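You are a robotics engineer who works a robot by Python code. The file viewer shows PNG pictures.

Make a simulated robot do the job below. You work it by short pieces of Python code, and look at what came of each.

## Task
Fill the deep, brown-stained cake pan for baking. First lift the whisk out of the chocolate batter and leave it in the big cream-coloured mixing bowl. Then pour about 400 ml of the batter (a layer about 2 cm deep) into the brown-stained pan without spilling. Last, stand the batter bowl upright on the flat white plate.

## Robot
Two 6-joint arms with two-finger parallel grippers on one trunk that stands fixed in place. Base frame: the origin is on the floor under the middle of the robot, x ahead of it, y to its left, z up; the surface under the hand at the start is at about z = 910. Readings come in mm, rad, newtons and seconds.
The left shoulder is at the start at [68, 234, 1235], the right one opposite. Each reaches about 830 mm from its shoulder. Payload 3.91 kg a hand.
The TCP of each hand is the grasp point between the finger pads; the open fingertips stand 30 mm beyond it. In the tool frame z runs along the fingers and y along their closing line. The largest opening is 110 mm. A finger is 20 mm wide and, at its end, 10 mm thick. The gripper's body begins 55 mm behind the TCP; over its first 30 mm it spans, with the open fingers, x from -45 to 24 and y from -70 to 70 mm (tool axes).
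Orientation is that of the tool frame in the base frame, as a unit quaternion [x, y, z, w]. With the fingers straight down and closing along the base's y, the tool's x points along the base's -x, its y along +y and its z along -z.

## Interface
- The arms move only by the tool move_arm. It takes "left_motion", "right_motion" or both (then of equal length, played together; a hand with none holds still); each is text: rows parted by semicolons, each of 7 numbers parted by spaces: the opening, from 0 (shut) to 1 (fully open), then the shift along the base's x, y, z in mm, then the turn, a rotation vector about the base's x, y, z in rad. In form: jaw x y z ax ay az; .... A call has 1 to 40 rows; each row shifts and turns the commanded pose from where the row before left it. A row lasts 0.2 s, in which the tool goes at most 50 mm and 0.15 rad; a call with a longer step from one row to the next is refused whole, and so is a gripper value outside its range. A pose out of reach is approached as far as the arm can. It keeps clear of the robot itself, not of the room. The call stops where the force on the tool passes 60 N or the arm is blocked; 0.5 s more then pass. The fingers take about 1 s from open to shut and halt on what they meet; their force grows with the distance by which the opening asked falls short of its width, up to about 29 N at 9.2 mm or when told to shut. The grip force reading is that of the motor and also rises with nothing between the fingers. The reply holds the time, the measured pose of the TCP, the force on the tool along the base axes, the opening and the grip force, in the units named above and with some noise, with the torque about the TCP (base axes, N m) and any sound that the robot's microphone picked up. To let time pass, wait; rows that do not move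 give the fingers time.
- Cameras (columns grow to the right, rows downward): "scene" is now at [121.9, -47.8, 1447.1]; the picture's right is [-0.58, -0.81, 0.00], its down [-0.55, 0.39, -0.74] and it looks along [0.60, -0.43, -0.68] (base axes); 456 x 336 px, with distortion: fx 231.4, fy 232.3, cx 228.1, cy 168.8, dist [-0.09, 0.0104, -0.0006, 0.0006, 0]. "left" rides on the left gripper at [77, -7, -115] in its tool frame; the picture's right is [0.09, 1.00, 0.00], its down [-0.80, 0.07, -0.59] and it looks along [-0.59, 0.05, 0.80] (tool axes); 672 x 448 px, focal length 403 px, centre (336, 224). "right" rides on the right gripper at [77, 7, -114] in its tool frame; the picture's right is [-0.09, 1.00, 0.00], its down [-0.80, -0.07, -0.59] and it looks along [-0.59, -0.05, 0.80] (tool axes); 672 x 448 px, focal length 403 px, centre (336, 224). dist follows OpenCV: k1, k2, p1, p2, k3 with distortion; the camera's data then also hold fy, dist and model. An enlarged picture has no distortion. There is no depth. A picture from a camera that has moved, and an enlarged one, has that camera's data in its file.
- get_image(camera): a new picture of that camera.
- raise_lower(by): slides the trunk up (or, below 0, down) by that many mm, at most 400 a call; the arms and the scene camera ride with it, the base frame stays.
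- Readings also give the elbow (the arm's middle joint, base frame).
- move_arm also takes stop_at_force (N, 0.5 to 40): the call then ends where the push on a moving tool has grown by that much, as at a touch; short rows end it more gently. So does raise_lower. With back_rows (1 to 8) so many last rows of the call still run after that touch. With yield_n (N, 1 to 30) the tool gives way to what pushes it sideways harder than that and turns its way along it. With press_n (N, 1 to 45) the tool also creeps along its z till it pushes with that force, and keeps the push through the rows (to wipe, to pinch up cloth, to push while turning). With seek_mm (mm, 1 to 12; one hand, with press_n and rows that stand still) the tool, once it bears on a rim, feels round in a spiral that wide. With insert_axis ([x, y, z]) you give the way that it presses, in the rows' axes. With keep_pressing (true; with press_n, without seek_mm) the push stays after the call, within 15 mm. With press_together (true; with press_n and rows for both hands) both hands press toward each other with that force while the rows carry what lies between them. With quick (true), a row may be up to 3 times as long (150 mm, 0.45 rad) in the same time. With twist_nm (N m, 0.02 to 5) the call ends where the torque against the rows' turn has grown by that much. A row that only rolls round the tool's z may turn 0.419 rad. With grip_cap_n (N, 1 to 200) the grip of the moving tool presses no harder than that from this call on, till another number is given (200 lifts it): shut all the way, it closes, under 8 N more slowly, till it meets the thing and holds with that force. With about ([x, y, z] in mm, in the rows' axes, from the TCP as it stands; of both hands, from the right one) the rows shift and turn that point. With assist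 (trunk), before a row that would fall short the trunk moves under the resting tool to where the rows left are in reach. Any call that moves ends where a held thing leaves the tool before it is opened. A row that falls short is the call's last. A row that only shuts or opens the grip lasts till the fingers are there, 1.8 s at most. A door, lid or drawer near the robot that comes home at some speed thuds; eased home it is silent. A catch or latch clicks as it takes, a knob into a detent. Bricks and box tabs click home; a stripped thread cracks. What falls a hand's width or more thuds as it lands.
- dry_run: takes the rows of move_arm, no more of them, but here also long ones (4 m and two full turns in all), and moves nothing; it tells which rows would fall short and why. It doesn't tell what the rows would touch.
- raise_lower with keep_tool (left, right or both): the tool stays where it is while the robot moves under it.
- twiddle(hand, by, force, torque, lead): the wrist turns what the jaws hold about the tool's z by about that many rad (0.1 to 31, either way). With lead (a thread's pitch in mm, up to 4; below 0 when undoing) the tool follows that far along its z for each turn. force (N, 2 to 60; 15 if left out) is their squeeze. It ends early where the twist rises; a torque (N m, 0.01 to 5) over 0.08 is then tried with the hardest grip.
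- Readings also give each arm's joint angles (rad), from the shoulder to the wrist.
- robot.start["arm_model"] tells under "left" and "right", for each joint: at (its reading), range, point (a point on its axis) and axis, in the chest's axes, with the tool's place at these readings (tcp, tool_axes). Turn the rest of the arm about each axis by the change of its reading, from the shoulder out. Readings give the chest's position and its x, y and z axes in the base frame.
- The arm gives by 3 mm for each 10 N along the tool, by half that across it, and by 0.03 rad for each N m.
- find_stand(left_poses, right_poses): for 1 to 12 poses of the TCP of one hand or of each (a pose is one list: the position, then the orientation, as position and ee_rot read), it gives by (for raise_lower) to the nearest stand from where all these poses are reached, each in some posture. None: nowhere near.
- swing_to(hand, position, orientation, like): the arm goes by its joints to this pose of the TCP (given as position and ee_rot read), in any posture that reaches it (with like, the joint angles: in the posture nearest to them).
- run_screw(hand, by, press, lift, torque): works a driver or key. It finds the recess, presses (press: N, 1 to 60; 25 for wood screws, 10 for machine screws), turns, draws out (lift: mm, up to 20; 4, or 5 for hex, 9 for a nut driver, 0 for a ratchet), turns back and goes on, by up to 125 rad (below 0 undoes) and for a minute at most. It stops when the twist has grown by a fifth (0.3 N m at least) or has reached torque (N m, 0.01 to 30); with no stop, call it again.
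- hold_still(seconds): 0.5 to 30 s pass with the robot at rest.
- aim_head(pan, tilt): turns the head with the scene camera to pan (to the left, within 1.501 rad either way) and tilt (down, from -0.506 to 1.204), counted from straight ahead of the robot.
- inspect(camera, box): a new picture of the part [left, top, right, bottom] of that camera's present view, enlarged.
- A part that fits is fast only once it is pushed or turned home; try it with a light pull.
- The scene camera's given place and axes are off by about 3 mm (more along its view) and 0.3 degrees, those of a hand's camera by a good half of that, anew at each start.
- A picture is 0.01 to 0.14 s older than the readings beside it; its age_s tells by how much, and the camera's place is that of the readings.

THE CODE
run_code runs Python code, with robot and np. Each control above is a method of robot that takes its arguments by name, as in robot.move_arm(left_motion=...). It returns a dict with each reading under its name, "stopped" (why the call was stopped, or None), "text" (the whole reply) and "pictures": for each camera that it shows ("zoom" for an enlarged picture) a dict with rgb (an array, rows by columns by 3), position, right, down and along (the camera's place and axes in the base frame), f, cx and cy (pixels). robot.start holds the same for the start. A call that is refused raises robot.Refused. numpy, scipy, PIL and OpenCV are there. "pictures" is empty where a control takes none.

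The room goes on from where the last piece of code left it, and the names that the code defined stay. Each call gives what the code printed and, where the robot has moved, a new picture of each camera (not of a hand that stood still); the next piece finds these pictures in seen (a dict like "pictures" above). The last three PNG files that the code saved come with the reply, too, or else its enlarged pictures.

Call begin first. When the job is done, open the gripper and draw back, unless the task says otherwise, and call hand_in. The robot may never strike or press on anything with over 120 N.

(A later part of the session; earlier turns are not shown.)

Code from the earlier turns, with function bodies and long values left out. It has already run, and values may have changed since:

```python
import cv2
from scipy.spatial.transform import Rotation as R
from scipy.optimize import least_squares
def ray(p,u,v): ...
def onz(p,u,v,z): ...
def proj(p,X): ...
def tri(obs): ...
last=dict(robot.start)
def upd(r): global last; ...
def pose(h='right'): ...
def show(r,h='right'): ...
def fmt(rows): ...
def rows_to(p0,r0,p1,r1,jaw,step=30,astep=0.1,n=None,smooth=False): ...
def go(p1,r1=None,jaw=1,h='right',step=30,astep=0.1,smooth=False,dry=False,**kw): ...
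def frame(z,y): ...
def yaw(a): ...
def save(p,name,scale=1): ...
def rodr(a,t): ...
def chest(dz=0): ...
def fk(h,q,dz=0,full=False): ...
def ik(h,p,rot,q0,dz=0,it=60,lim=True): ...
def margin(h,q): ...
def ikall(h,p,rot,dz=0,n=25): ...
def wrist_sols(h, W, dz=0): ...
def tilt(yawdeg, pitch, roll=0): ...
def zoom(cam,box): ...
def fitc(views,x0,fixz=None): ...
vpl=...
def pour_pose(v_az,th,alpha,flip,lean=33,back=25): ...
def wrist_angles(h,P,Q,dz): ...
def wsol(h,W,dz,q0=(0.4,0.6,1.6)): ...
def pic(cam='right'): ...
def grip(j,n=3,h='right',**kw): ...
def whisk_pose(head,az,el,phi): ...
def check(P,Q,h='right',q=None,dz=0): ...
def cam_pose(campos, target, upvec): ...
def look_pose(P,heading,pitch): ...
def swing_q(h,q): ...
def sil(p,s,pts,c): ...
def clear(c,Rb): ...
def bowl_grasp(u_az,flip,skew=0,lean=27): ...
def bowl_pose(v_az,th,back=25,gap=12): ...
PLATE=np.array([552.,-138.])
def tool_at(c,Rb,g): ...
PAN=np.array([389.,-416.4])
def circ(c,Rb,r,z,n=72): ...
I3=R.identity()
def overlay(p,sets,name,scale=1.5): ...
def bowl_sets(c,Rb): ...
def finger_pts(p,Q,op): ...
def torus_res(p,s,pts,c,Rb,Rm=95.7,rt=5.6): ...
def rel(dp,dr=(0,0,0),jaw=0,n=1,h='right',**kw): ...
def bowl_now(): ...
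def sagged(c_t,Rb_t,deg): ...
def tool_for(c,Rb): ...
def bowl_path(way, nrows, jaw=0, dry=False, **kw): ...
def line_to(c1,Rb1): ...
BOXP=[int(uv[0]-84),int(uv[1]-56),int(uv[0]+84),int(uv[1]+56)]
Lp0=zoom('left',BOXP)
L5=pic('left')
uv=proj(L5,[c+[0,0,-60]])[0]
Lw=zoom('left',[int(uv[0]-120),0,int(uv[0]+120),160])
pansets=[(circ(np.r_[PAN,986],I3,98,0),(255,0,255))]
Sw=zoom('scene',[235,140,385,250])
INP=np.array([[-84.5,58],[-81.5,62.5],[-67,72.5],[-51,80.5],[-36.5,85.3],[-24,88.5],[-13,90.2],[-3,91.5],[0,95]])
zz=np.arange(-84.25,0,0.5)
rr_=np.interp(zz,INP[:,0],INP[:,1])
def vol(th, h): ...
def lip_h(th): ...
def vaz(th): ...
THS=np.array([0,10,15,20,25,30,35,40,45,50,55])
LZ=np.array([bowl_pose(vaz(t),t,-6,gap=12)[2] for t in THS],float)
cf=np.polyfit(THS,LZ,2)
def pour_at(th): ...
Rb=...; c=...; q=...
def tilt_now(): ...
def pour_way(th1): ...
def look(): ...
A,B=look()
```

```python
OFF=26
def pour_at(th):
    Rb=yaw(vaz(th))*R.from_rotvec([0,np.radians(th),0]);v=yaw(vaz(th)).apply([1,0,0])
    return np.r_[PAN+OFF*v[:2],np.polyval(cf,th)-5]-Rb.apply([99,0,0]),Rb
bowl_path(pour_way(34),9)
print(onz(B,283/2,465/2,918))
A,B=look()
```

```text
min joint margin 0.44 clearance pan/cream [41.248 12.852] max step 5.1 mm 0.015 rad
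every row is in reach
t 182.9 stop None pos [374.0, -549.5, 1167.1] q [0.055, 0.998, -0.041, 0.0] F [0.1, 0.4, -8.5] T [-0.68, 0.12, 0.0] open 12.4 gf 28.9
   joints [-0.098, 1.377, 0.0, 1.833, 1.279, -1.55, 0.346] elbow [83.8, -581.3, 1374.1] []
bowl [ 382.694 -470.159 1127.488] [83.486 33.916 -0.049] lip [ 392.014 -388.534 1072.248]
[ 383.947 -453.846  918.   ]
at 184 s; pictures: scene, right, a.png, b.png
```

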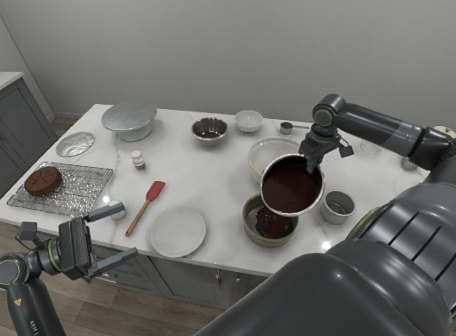

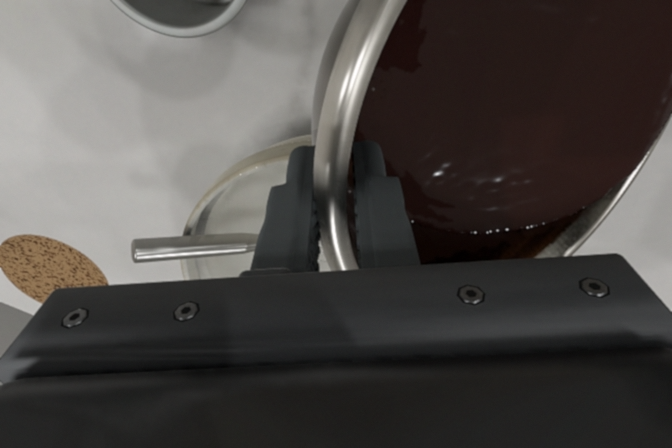

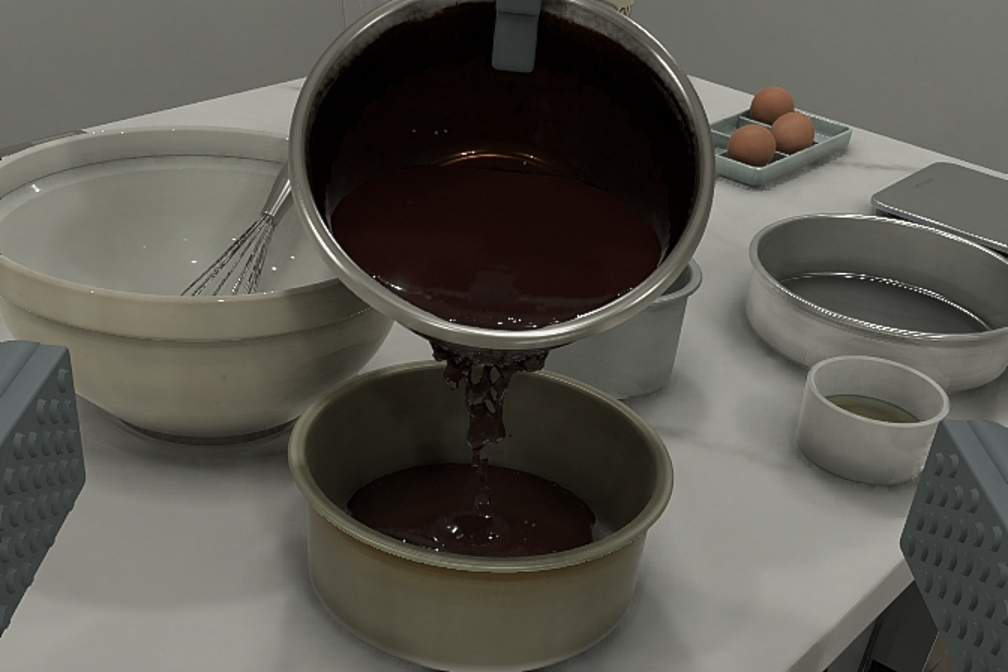

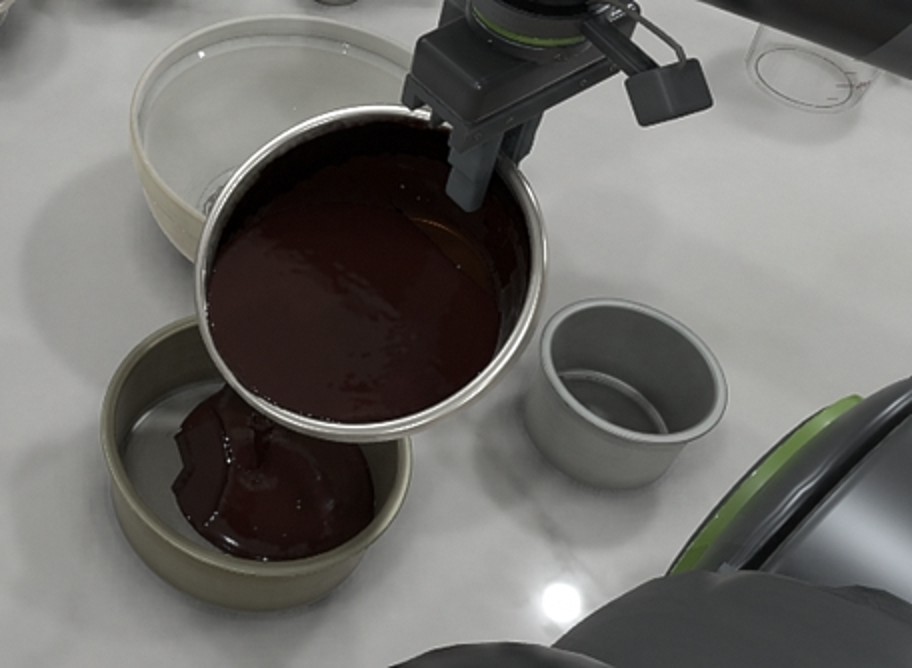

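```python
log=[]
def meas(sec=3):
    r=upd(robot.hold_still(seconds=sec));c,Rb=bowl_now();v=Rb.apply([1,0,0]);v[2]=0;v/=np.linalg.norm(v)
    T=np.array(r['right_wrist_torque'])@np.cross([0,0,1],v)
    log.append((r['clock'],tilt_now(),r['right_contact_force'][2],T));print('t %.1f tilt %.1f Fz %.1f T %.2f'%log[-1],r['right_opening'])
meas(2);meas(2)
A,B=look()
Lp=zoom('left',BOXP)
def levels(zs,r=88): return [(circ(np.r_[PAN,z],I3,r,0,180),col) for z,col in zs]
overlay(Lp,levels([(915,(0,255,0)),(925,(255,255,0)),(935,(255,0,0))])+pansets,'c.png')
```

```text
t 190.2 tilt 33.8 Fz -8.1 T 0.62 12.4
t 192.7 tilt 33.8 Fz -8.2 T 0.61 12.4
at 195 s; pictures: scene, a.png, b.png, c.png
```

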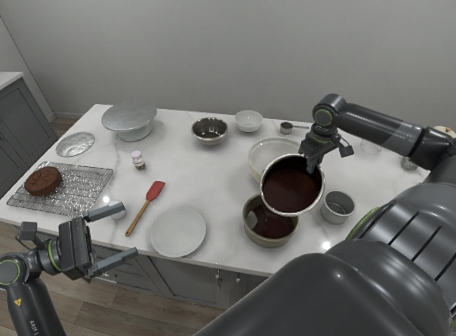

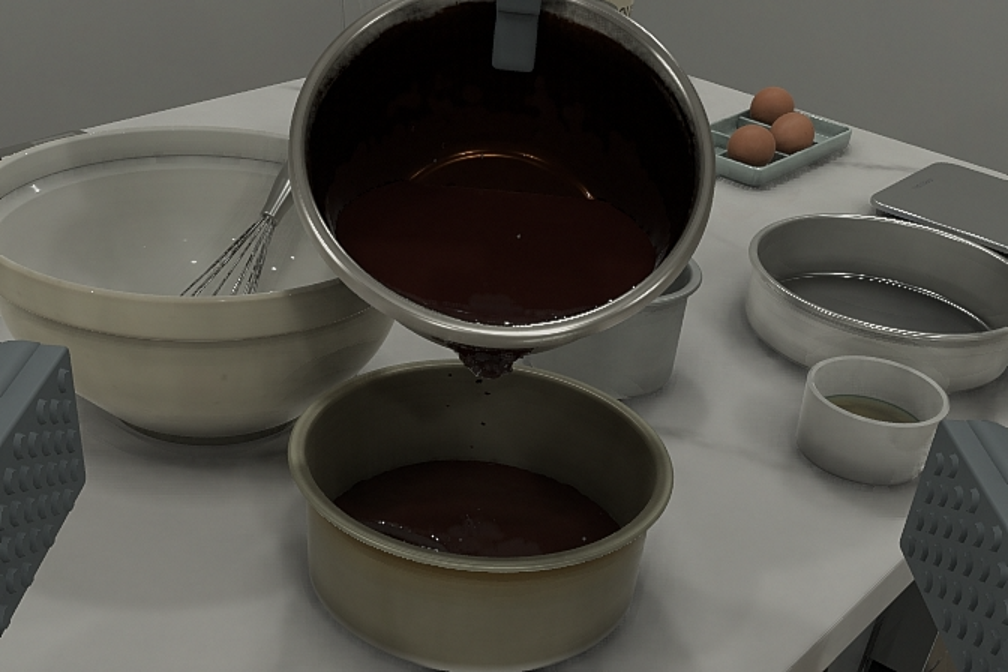

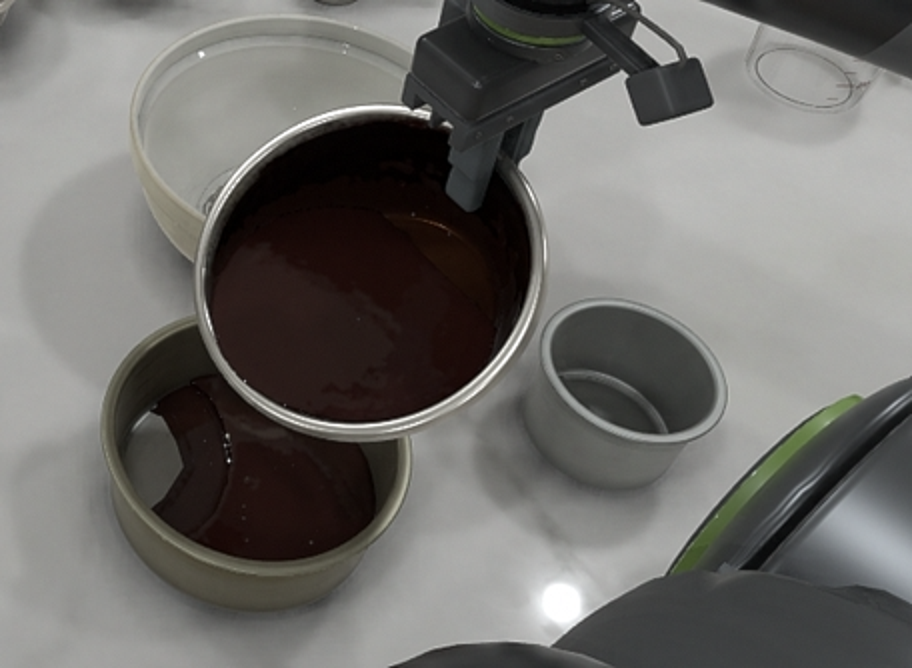

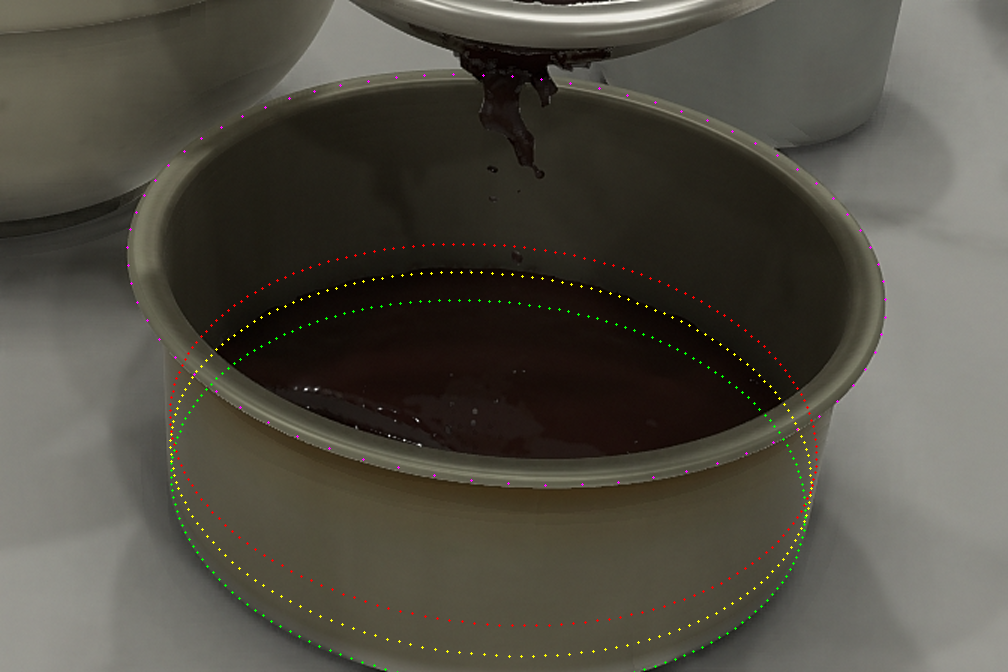

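```python
A34,B34,Lp34,pose34=A,B,Lp,bowl_now()
bowl_path(pour_way(40),10)
meas(2)
A,B=look();save(A,'d.png',1.5)
meas(2);meas(2)
A,B=look()
Lp=zoom('left',BOXP)
overlay(Lp,levels([(915,(0,255,0)),(925,(255,255,0)),(935,(255,0,0))])+pansets,'c.png')
```

```text
min joint margin 0.29 clearance pan/cream [42.889 15.349] max step 2.3 mm 0.019 rad
every row is in reach
t 201.6 stop None pos [382.3, -540.7, 1177.0] q [0.028, 0.995, -0.094, 0.001] F [-0.1, -0.4, -6.5] T [-0.5, 0.02, 0.01] open 12.4 gf 29.2
   joints [-0.017, 1.3, 0.0, 1.901, 1.126, -1.698, 0.353] elbow [97.3, -572.6, 1348.6] []
bowl [ 386.582 -465.66  1129.142] [86.421 40.007 -0.286] lip [ 391.316 -389.977 1065.497]
t 203.8 tilt 39.9 Fz -5.9 T 0.49 12.3
t 207.9 tilt 39.9 Fz -6.0 T 0.40 12.3
t 210.2 tilt 39.9 Fz -6.5 T 0.39 12.3
at 213 s; pictures: scene, right, a.png, b.png, c.png
```

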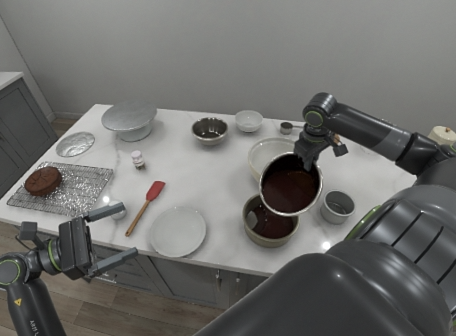

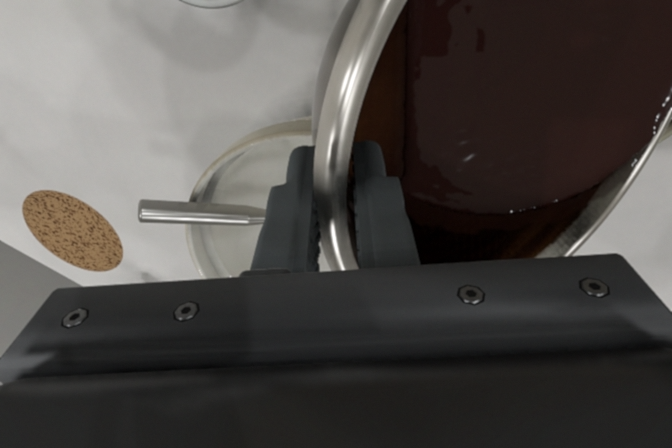

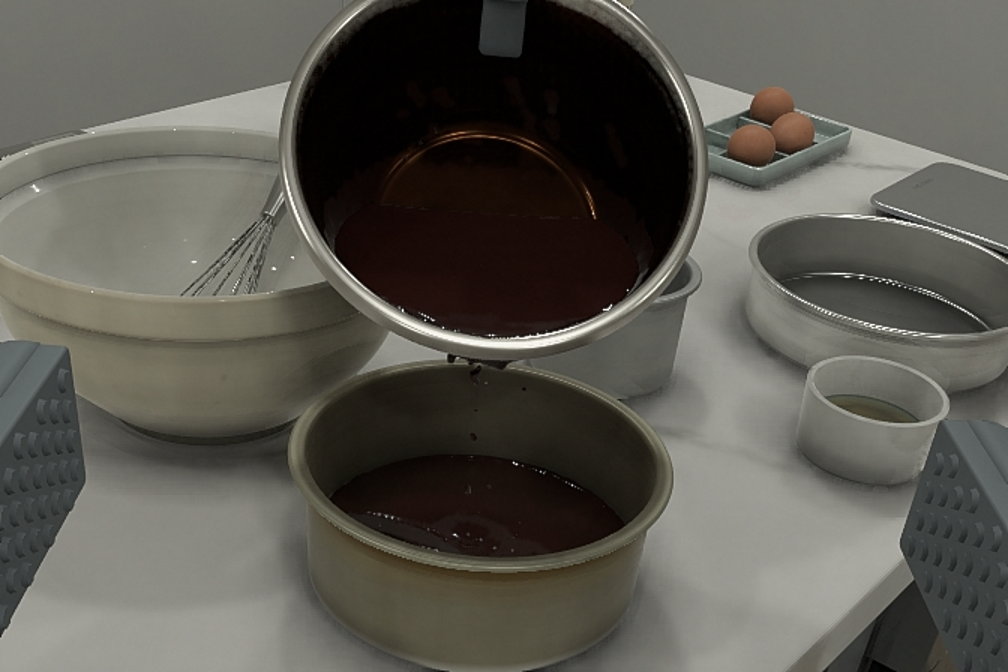

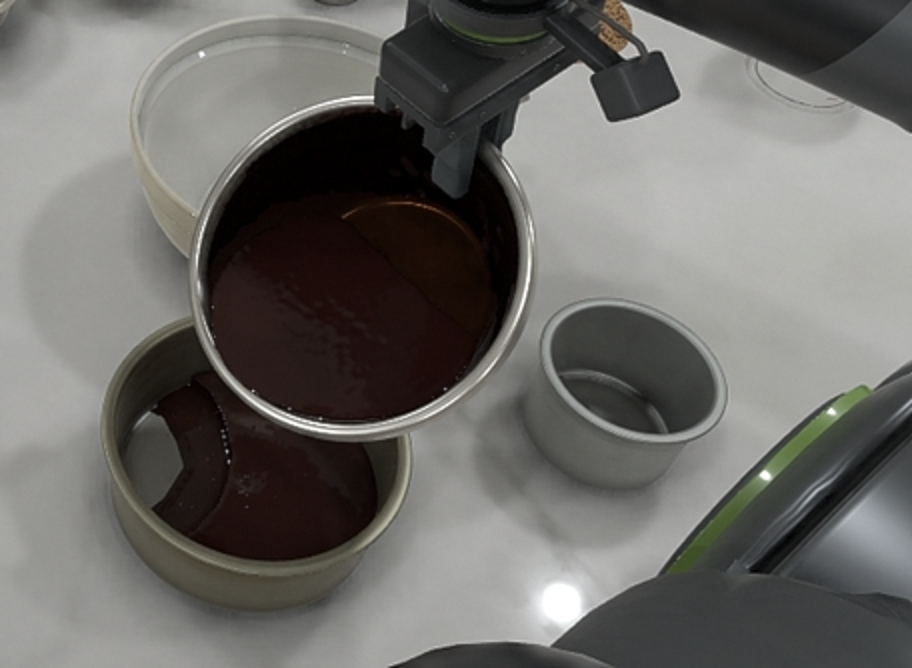

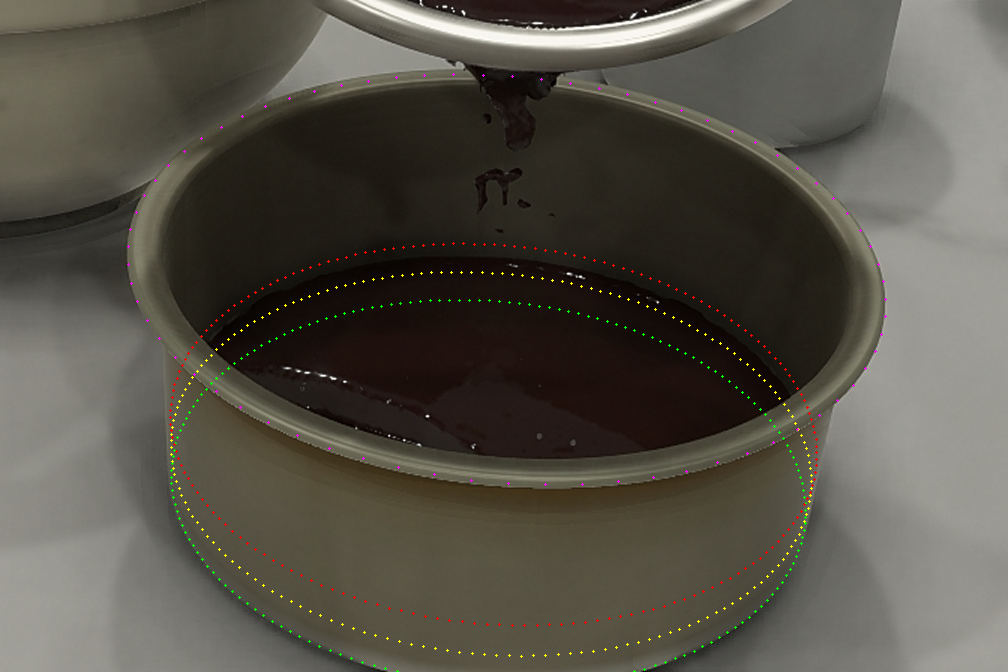

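```python
A40,B40,Lp40,pose40,R40=A,B,Lp,bowl_now(),seen['right']
bowl_path(pour_way(30),8)
meas(3);meas(3)
A,B=look()
Sp=zoom('scene',[238,188,304,252]);save(Sp,'c.png',2)
arc1=[(155,412),(170,432),(183,465),(172,490),(155,508)];arc2=[(192,382),(215,410),(228,450),(222,495),(195,535)]
print(fitc([(B40,2,arc1)],[470,-350,915,60],fixz=915),fitc([(B40,2,arc2)],[470,-350,930,60],fixz=930))
```

```text
min joint margin 0.29 clearance pan/cream [43.632 15.171] max step 5.1 mm 0.038 rad
every row is in reach
t 219.2 stop None pos [367.1, -556.0, 1161.4] q [0.075, 0.997, -0.012, 0.001] F [-0.7, 0.8, -6.2] T [-0.43, 0.07, 0.01] open 12.3 gf 28.9
   joints [-0.148, 1.412, 0.0, 1.792, 1.36, -1.466, 0.335] elbow [75.9, -584.3, 1389.1] []
bowl [ 379.254 -474.925 1126.488] [81.229 30.589  0.013] lip [ 392.249 -390.698 1076.11 ]
t 222.5 tilt 30.4 Fz -5.4 T 0.45 12.3
t 225.8 tilt 30.3 Fz -6.5 T 0.49 12.3
(array([ 458.91 , -362.807,  915.   ,   48.346]), 0.9253402660336301) (array([ 461.277, -354.491,  930.   ,   86.854]), 0.14309603145232017)
at 228 s; pictures: scene, right, a.png, b.png, c.png
```

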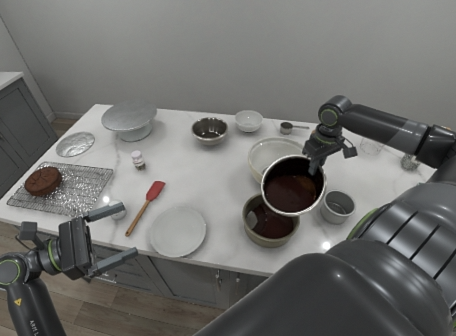

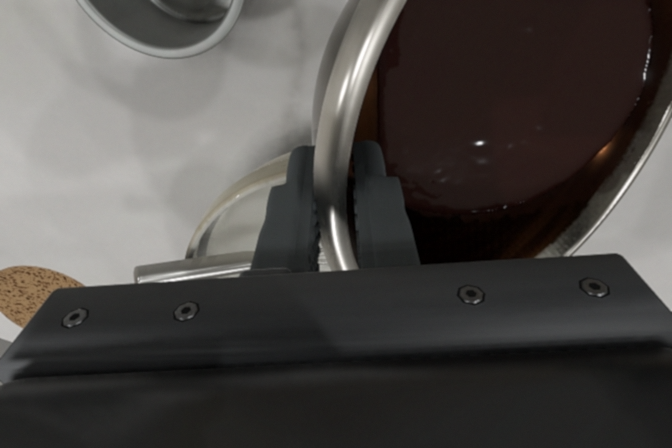

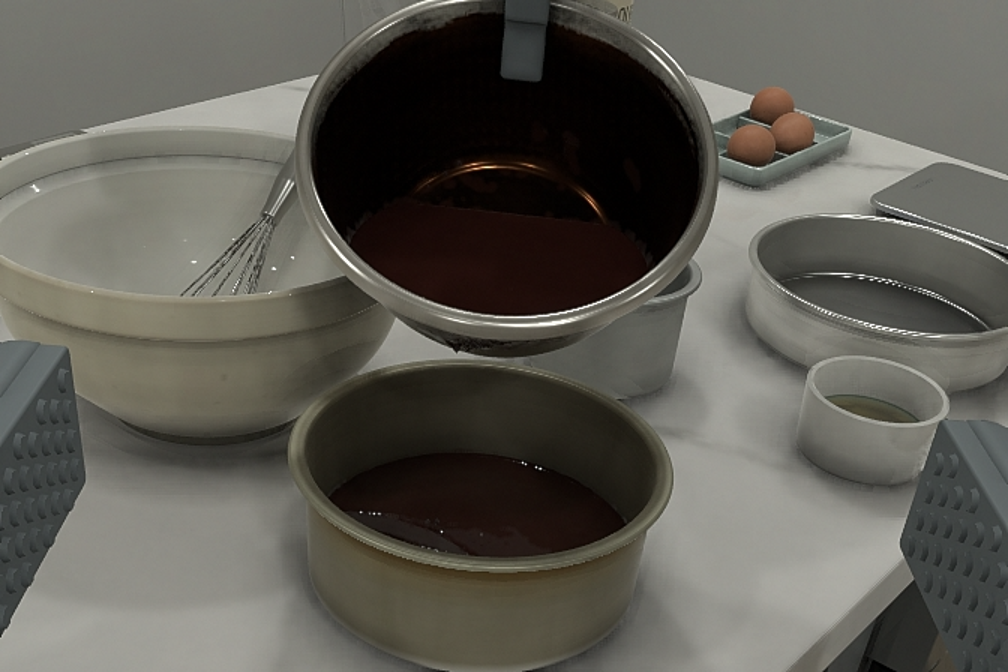

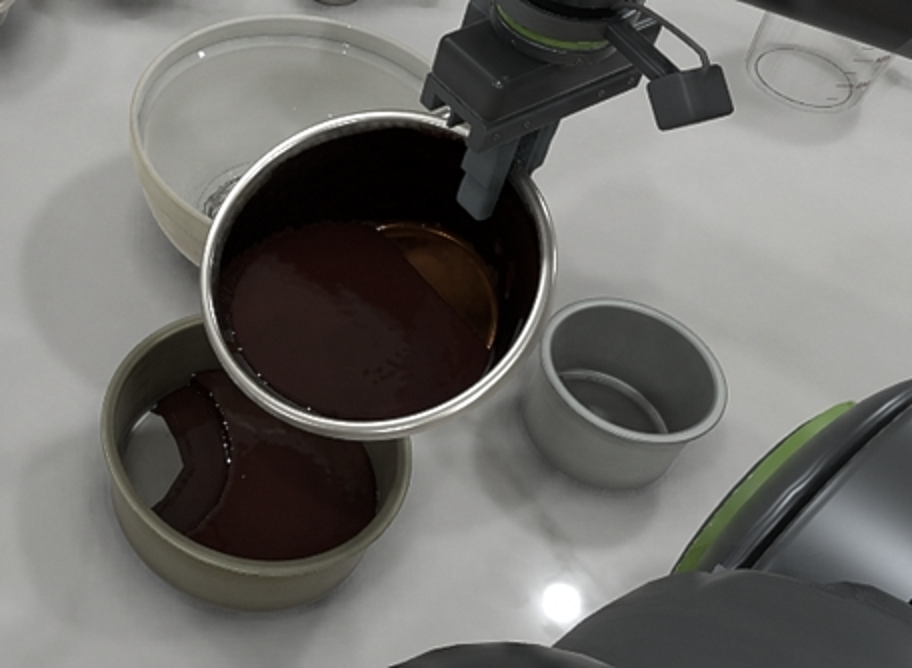

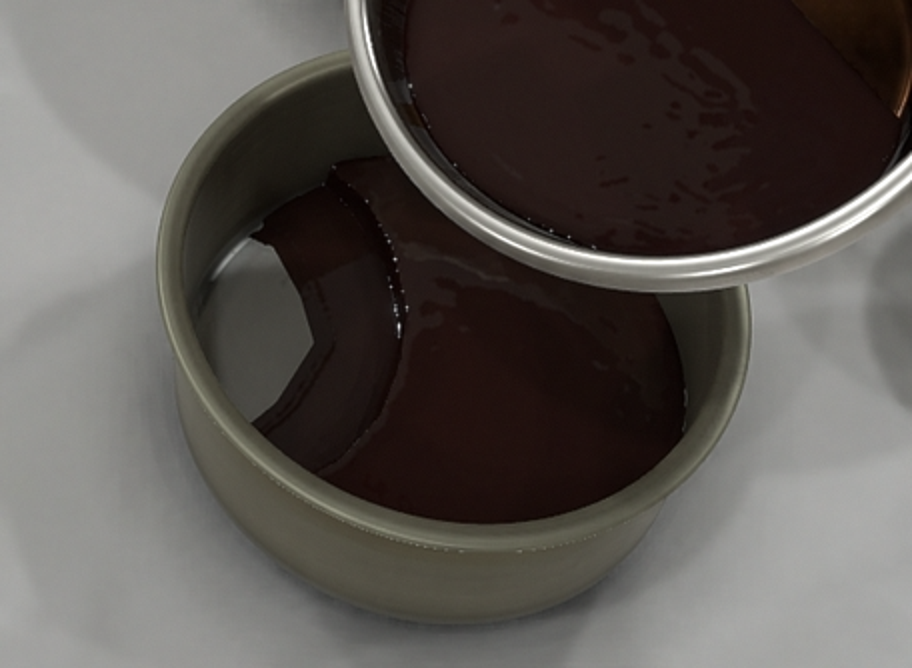

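```python
c,Rb=bowl_now()
def hit_bowl(p,s,u,v,c,Rb):
    d=Rb.inv().apply(ray(p,(u+.5)/s-.5,(v+.5)/s-.5));o=Rb.inv().apply(p['position']-c)
    t=np.arange(20,1200,0.1);X=o+t[:,None]*d
    below=X[:,2]<-3;out=below&((np.hypot(X[:,0],X[:,1])>np.interp(X[:,2],INP[:,0],INP[:,1]))|(X[:,2]<-84.5))
    i=np.argmax(out);return X[i],Rb.apply(X[i])[2]
def fit_pose(views,c,Rb):
    f=lambda x:np.concatenate([torus_res(p,sc,pts,c+x[:3],R.from_rotvec([x[3]/100,x[4]/100,0])*Rb) for p,sc,pts in views]+[x[:3]*0.15,x[3:]*0.1])
    s=least_squares(f,np.full(5,0.01),x_scale=1,diff_step=None,method='lm',jac=lambda x:np.array([(f(x+e*0.3)-f(x-e*0.3))/0.6 for e in np.eye(5)]).T)
    x=s.x;print('fit',x,'rms %.2f'%s.fun.std());return c+x[:3],R.from_rotvec([x[3]/100,x[4]/100,0])*Rb
ptsA=[(295,165),(303,105),(335,50),(385,12),(640,30),(690,85),(718,165),(708,235),(670,285),(600,325),(510,341),(420,325),(350,280),(308,225)]
ptsB=[(201,280),(212,220),(250,165),(310,125),(385,110),(540,205),(556,270),(545,330),(505,385),(440,427),(360,440),(280,420),(225,365)]
cA,RA=fit_pose([(A,1.5,ptsA)],c,Rb);cB,RB=fit_pose([(B,2,ptsB)],c,Rb)
for nm,p,s,pts,cc,RR in (('A',A,1.5,[(405,200),(450,206),(510,214),(560,219),(606,224),(370,218),(640,245)],cA,RA),('B',B,2,[(378,228),(405,258),(440,297),(470,330),(488,349),(330,222),(280,232),(240,265)],cB,RB)):
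    th=np.degrees(np.arccos(RR.apply([0,0,1])[2]));hs=[hit_bowl(p,s,u,v,cc,RR) for u,v in pts]
    print(nm,'tilt %.1f'%th,[(np.round(X).tolist(),round(h,1),round(vol(th,h))) for X,h in hs])
overlay(A,bowl_sets(cA,RA),'a.png');overlay(B,bowl_sets(cB,RB),'b.png',2)
```

```text
fit [ 1.761  8.045 -3.013 -2.16  -1.582] rms 0.64
fit [  3.036  -1.219 -11.661  -2.078  -6.507] rms 0.68
A tilt 31.4 [([-27.0, -54.0, -83.0], np.float64(-56.0), 393), ([-28.0, -30.0, -85.0], np.float64(-57.3), 370), ([-27.0, 3.0, -85.0], np.float64(-58.0), 357), ([-28.0, 31.0, -85.0], np.float64(-58.1), 356), ([-27.0, 56.0, -82.0], np.float64(-57.2), 372), ([-4.0, -69.0, -71.0], np.float64(-57.7), 362), ([-3.0, 73.0, -66.0], np.float64(-55.5), 402)]
B tilt 31.1 [([-26.0, -50.0, -85.0], np.float64(-55.7), 399), ([-27.0, -23.0, -85.0], np.float64(-57.2), 371), ([-27.0, 12.0, -85.0], np.float64(-59.2), 337), ([-28.0, 40.0, -85.0], np.float64(-60.7), 312), ([-28.0, 56.0, -81.0], np.float64(-58.3), 353), ([-4.0, -69.0, -73.0], np.float64(-55.5), 402), ([25.0, -75.0, -53.0], np.float64(-54.0), 431), ([58.0, -63.0, -33.0], np.float64(-54.1), 428)]
at 228 s; pictures: a.png, b.png
```

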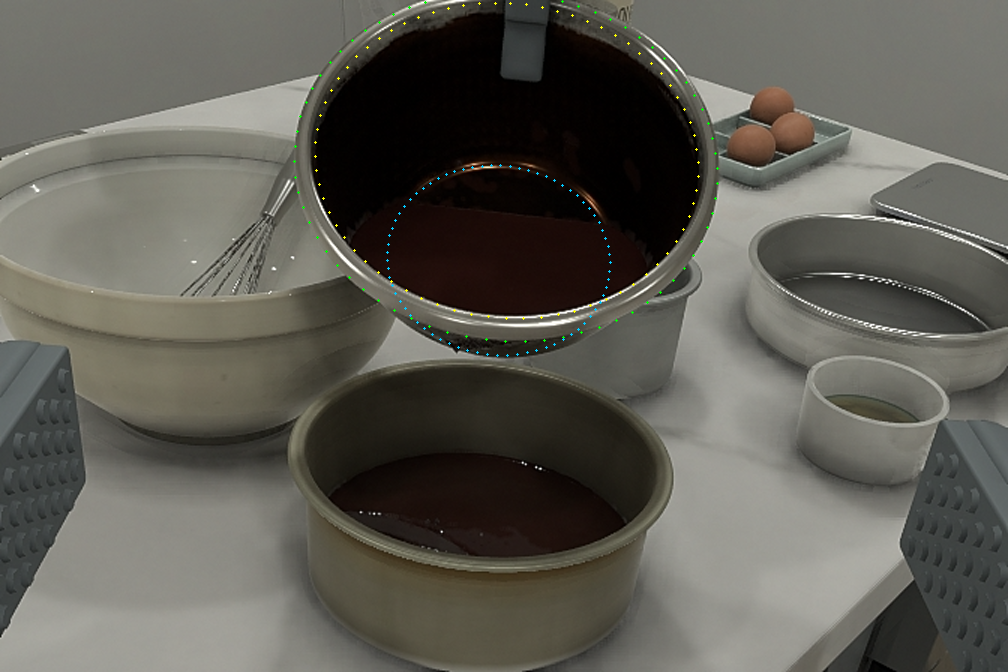

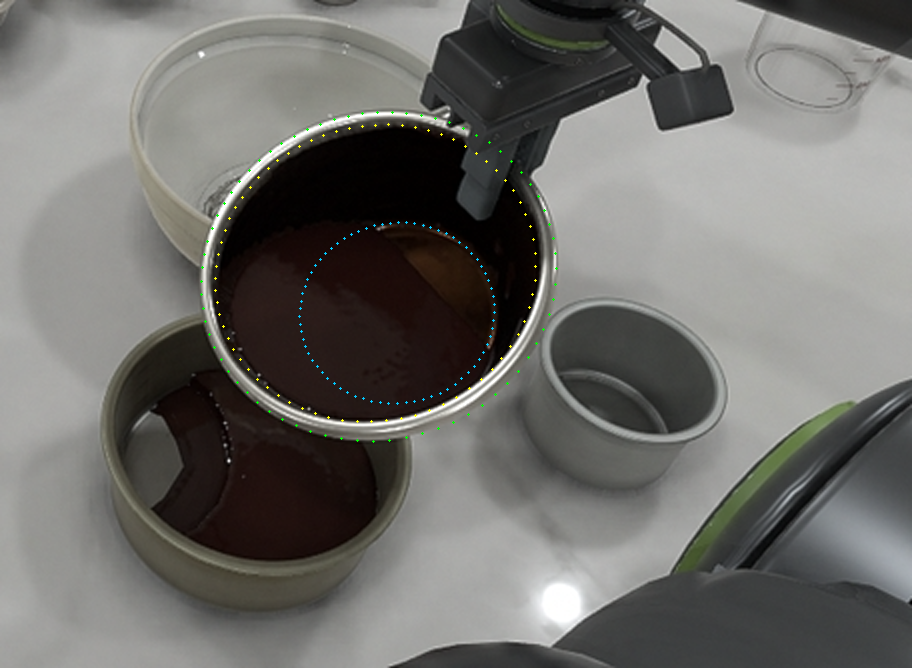

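```python
Lw0,Sw0=Lw,Sw
bowl_path(pour_way(0),22)
for i in range(3): meas(3)
c,Rb=bowl_now()
Rn=pic();overlay(Rn,[(circ(c,I3,np.interp(z,INP[:,0],INP[:,1]),z,120),col) for z,col in ((-42,(255,0,0)),(-55,(255,255,0)),(-60,(0,255,0)),(-65,(0,200,255)))],'a.png')
Sw=zoom('scene',[235,140,385,250]);overlay(Sw,bowl_sets(c,Rb)[:2]+[(circ(c,I3,np.interp(z,INP[:,0],INP[:,1]),z),col) for z,col in ((-60,(255,0,0)),)],'b.png',2)
Lp=zoom('left',BOXP)
overlay(Lp,levels([(915,(0,255,0)),(925,(255,255,0)),(935,(255,0,0))])+pansets,'c.png')
```

```text
min joint margin 0.45 clearance pan/cream [41.414 11.731] max step 3.6 mm 0.039 rad
every row is in reach
t 237.9 stop None pos [372.9, -576.4, 1120.5] q [0.044, 0.967, 0.25, 0.011] F [-0.1, 0.3, -5.7] T [-0.58, 0.04, -0.02] open 12.3 gf 28.9
   joints [-0.047, 1.251, 0.0, 1.292, 1.772, -1.543, -0.229] elbow [89.8, -566.3, 1332.1] []
bowl [ 380.679 -488.357 1131.799] [84.766  0.237  0.328] lip [ 389.71  -389.771 1131.389]
t 241.1 tilt 0.4 Fz -6.3 T 0.61 12.3
t 244.3 tilt 0.4 Fz -5.7 T 0.59 12.3
t 247.3 tilt 0.4 Fz -4.8 T 0.62 12.3
at 247 s; pictures: scene, right, a.png, b.png, c.png
```

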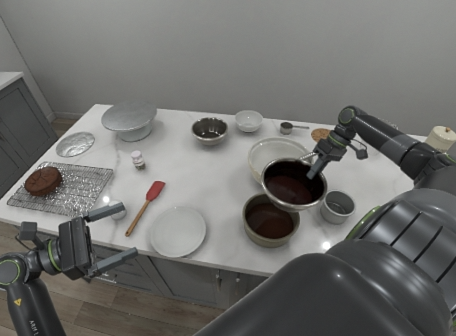

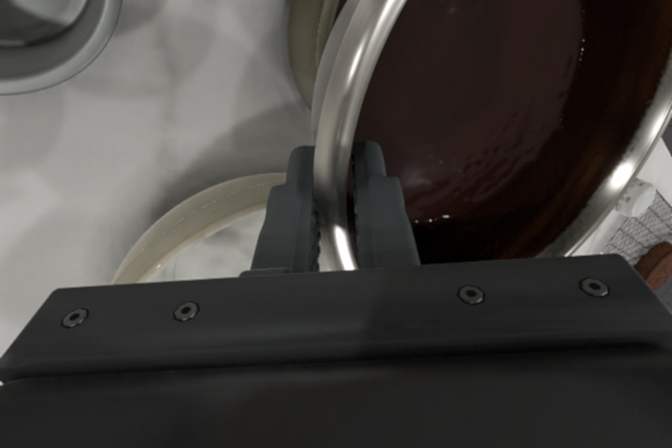

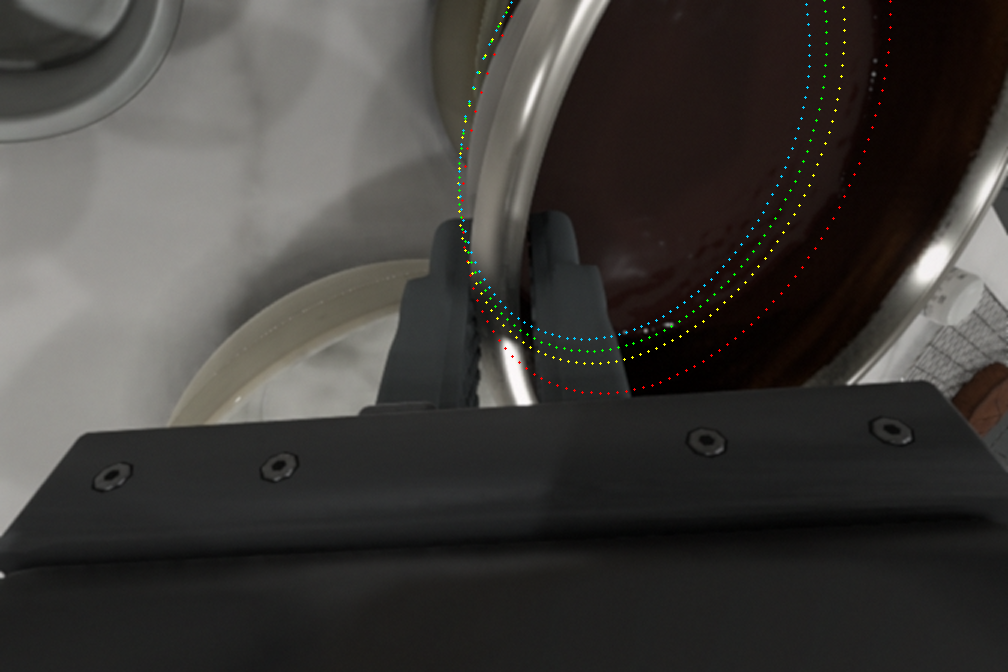

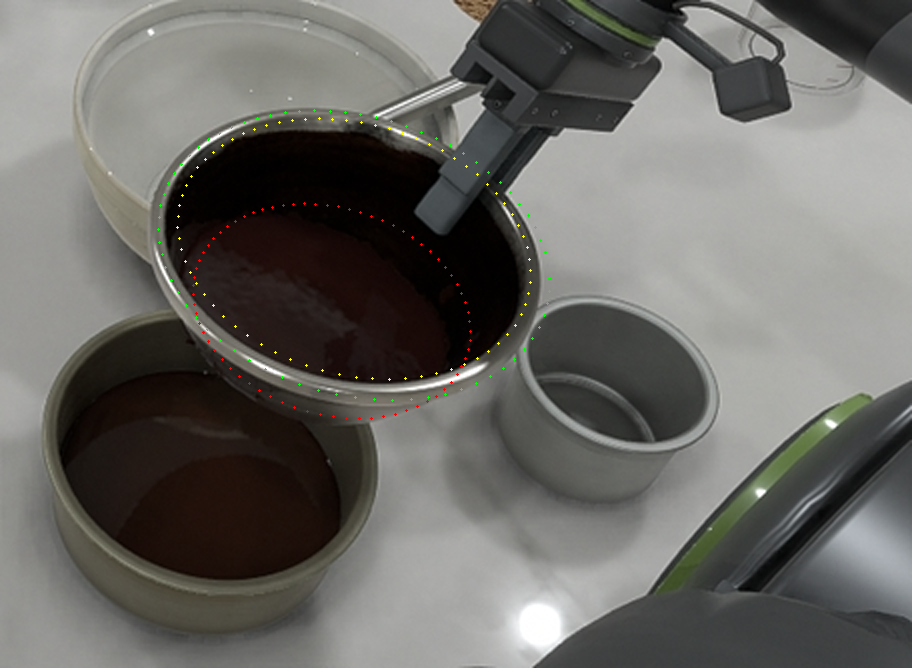

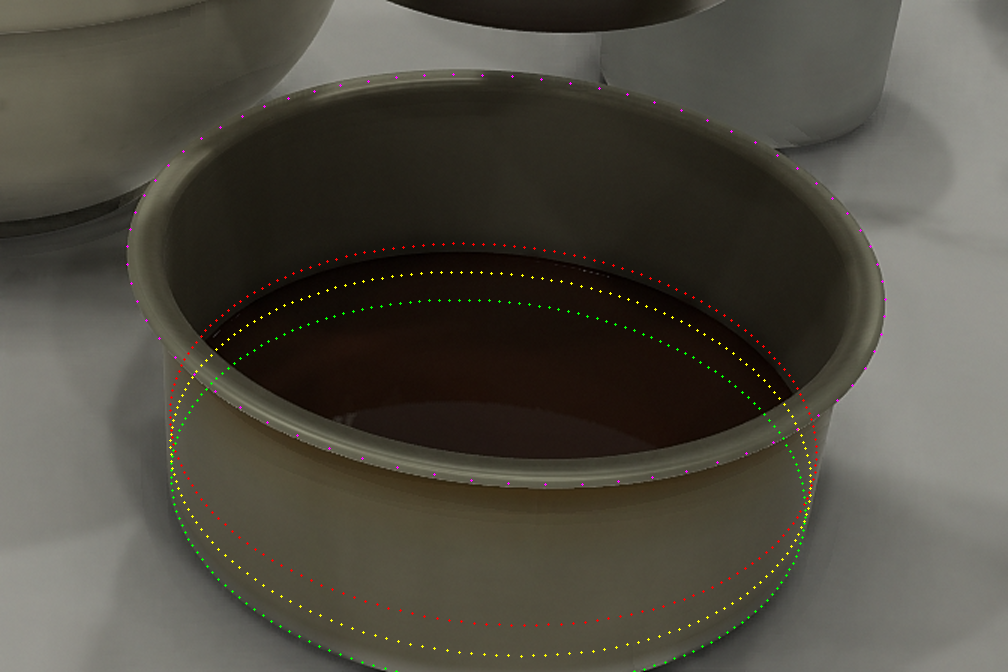

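```python
from scipy.ndimage import map_coordinates
def unwrap(p,cen,r,az0,az1,z0=900,z1=1000):
    azs=np.radians(np.linspace(az0,az1,300));zs=np.arange(z1,z0,-0.2)
    X=np.array([[cen[0]+r*np.cos(a),cen[1]+r*np.sin(a),z] for z in zs for a in azs]);uv=proj(p,X)
    im=np.stack([map_coordinates(p['rgb'][...,k].astype(float),[uv[:,1],uv[:,0]],order=1) for k in range(3)],-1).reshape(len(zs),len(azs),3)
    return im,zs
ims=[]
for p,a0,a1 in ((Lp0,-150,-40),(Lp,-150,-40)):
    im,zs=unwrap(p,PAN,88,a0,a1);im=(np.clip(im/140,0,1)**0.6*255).astype(np.uint8).copy()
    for z in range(900,1000,5):
        y=int((1000-z)/0.2);cv2.line(im,(0,y),(8,y),(255,255,0),1)
        if z%10==0:cv2.putText(im,str(z),(10,y+4),0,0.35,(255,255,0),1)
    ims.append(im)
for p,a0,a1 in ((Sw0,-45,30),(Sw,-45,30)):
    im,zs=unwrap(p,PAN,88,a0,a1);im=(np.clip(im/160,0,1)**0.6*255).astype(np.uint8).copy()
    for z in range(900,1000,5):
        y=int((1000-z)/0.2);cv2.line(im,(0,y),(8,y),(255,255,0),1)
        if z%10==0:cv2.putText(im,str(z),(10,y+4),0,0.35,(255,255,0),1)
    ims.append(im)
save(np.hstack(ims),'a.png',1.2)
```

```text
at 247 s; pictures: a.png
```

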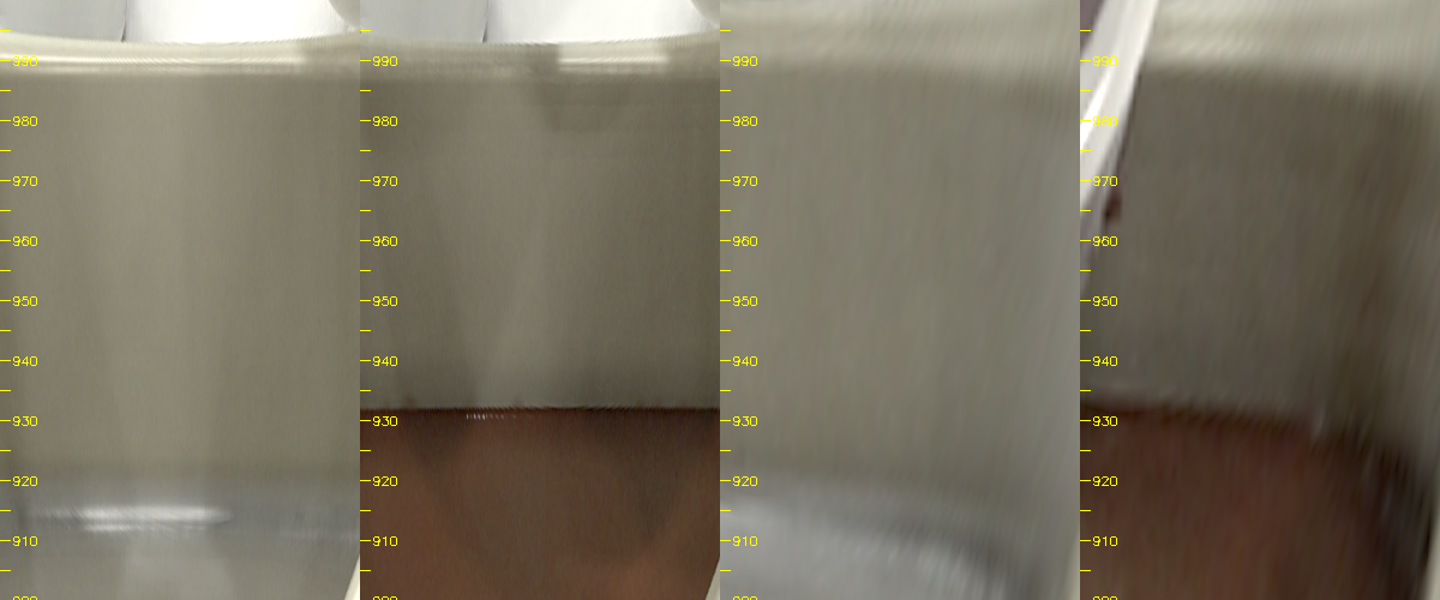

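```python
go([470,130,1130],look_pose([0,0,0],-85,0)[1],h='left',smooth=True,step=35)
P,Qx=look_pose([470,160,1020],-86,-15);check(P,Qx,'left');go(P,Qx,h='left',smooth=True,step=35)
c,Rb=bowl_now();L6=pic('left');uv=proj(L6,[c+[0,0,-70]])[0];print(uv)
Lu=zoom('left',[uv[0]-90,max(0,uv[1]-60),uv[0]+90,max(0,uv[1]-60)+120]);save(Lu,'a.png',1.5)
uv=proj(L6,[np.r_[PLATE,925]])[0];BOXPL=[uv[0]-114,uv[1]-100,uv[0]+114,uv[1]+52]
Lq=zoom('left',BOXPL);overlay(Lq,[(circ(np.r_[PLATE,932],I3,99,0),(255,0,0))],'b.png')
```

```text
t 249.3 stop None pos [468.1, 129.8, 1129.7] q [0.52, -0.477, 0.523, 0.478] F [0.7, -0.6, 0.4] T [0.03, 0.01, 0.01] open 110.2 gf 0.0
   joints [0.161, 0.269, 0.0, 1.531, -1.309, 1.456, -1.457] elbow [158.2, 327.8, 1115.8] []
   ik [ 0.324  0.233  0.     0.721 -1.097  1.749 -2.057] err 0.0000 margin 0.26 elbow [ 216.541  306.054 1129.573]
t 251.6 stop None pos [472.7, 160.6, 1020.4] q [0.445, -0.415, 0.581, 0.54] F [-0.3, -0.1, -0.4] T [0.02, 0.0, 0.0] open 110.2 gf 0.0
   joints [0.311, 0.234, 0.0, 0.749, -1.094, 1.738, -2.046] elbow [212.4, 311.1, 1128.6] []
[406.16   72.901]
at 252 s; pictures: scene, left, a.png, b.png
```

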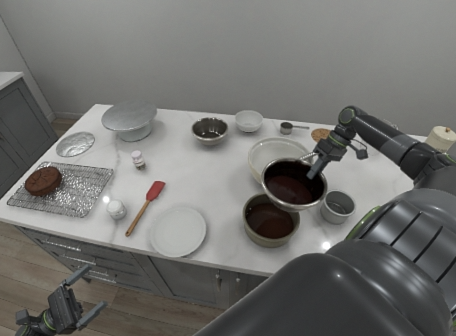

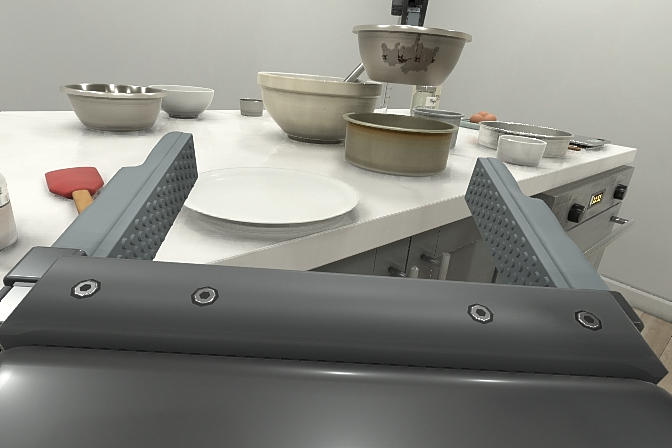

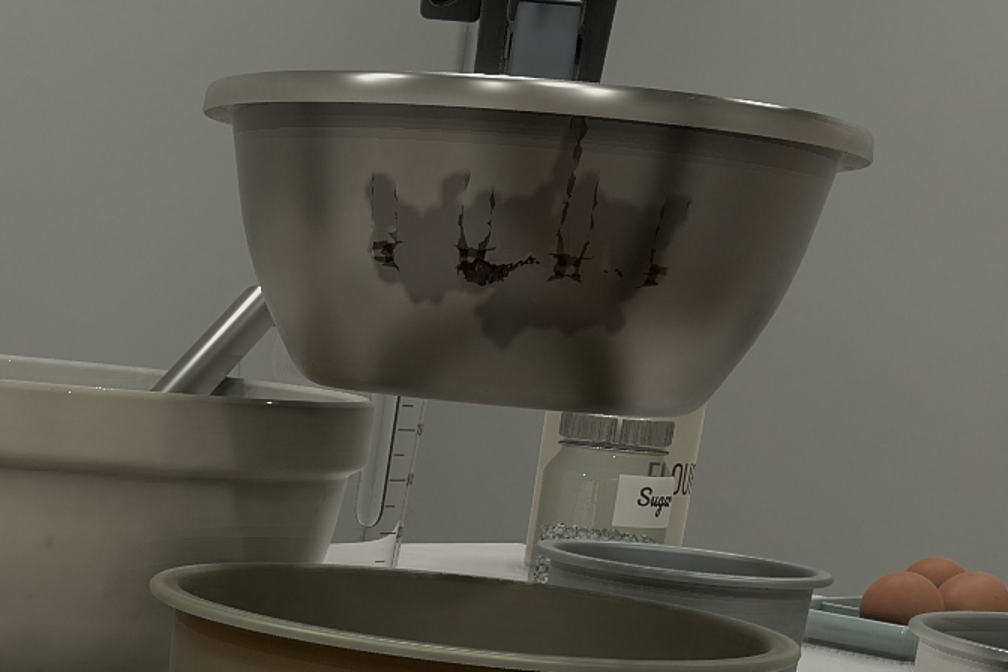

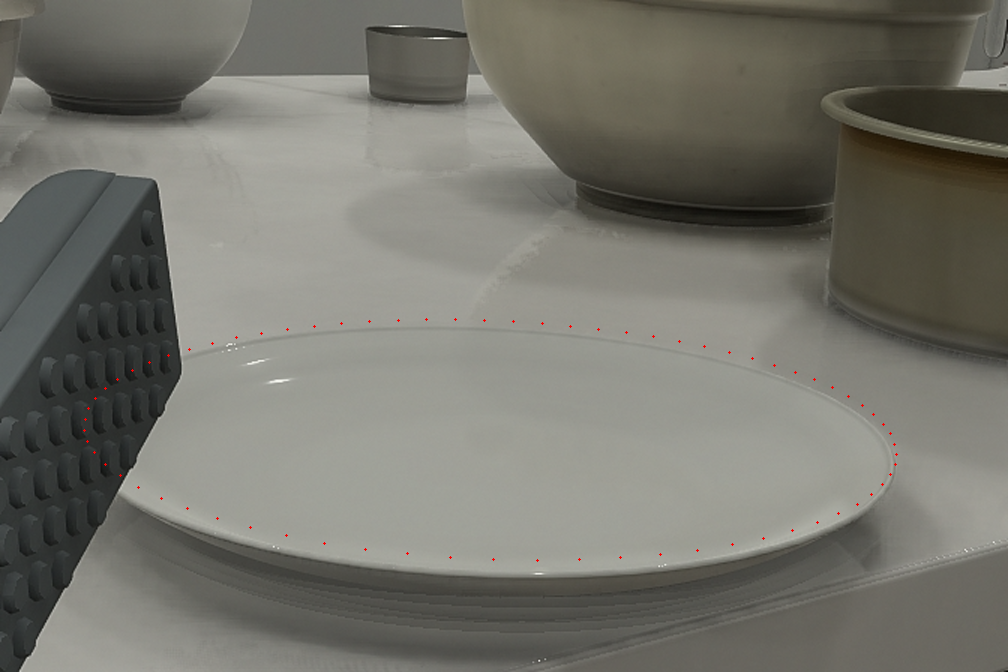

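```python
meas(10)
c,Rb=bowl_now();uv=proj(L6,[c+[0,0,-70]])[0]
Lu=zoom('left',[uv[0]-90,max(0,uv[1]-60),uv[0]+90,max(0,uv[1]-60)+120]);save(Lu,'a.png',1.5)
Sq=zoom('scene',[135,195,225,265]);overlay(Sq,[(circ(np.r_[PLATE,930],I3,99,0),(255,0,0))],'b.png',2)
print(fitc(vpl[:2]+[(Lq,1.5,[(190,357),(300,332),(450,326),(600,336),(750,366),(860,412),(896,465),(860,515),(700,565),(540,578),(380,568),(220,536),(130,495)])],[552,-138,930,99]))
c1=np.r_[PLATE,1090]
for yw in (45,60,75):
    check(*tool_for(c1,yaw(yw)));check(*tool_for(np.r_[PLATE,1002],yaw(yw)))
```

```text
t 261.8 tilt 0.4 Fz -6.1 T 0.59 12.3
(array([ 554.114, -135.369,  930.023,  100.302]), 2.0203348395527523)
   ik [ 0.185  0.161  0.     1.952  0.495 -1.703  1.007] err 0.0000 margin 0.30 elbow [ 168.011 -291.985 1108.214]
   ik [ 0.104  0.111  0.     1.734  0.448 -1.446  0.851] err 0.0000 margin 0.51 elbow [ 138.556 -276.068 1100.168]
   ik [ 0.27   0.266  0.     1.811  0.695 -1.715  0.789] err 0.0000 margin 0.29 elbow [ 198.077 -325.796 1124.276]
   ik [ 0.202  0.204  0.     1.595  0.627 -1.496  0.608] err 0.0000 margin 0.51 elbow [ 173.936 -306.39  1112.315]
   ik [ 0.374  0.314  0.     1.634  0.816 -1.76   0.526] err 0.0000 margin 0.25 elbow [ 233.518 -338.439 1142.635]
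   ik [ 0.32   0.252  0.     1.416  0.736 -1.562  0.338] err 0.0000 margin 0.44 elbow [ 215.347 -319.58  1129.136]
at 262 s; pictures: scene, a.png, b.png
```

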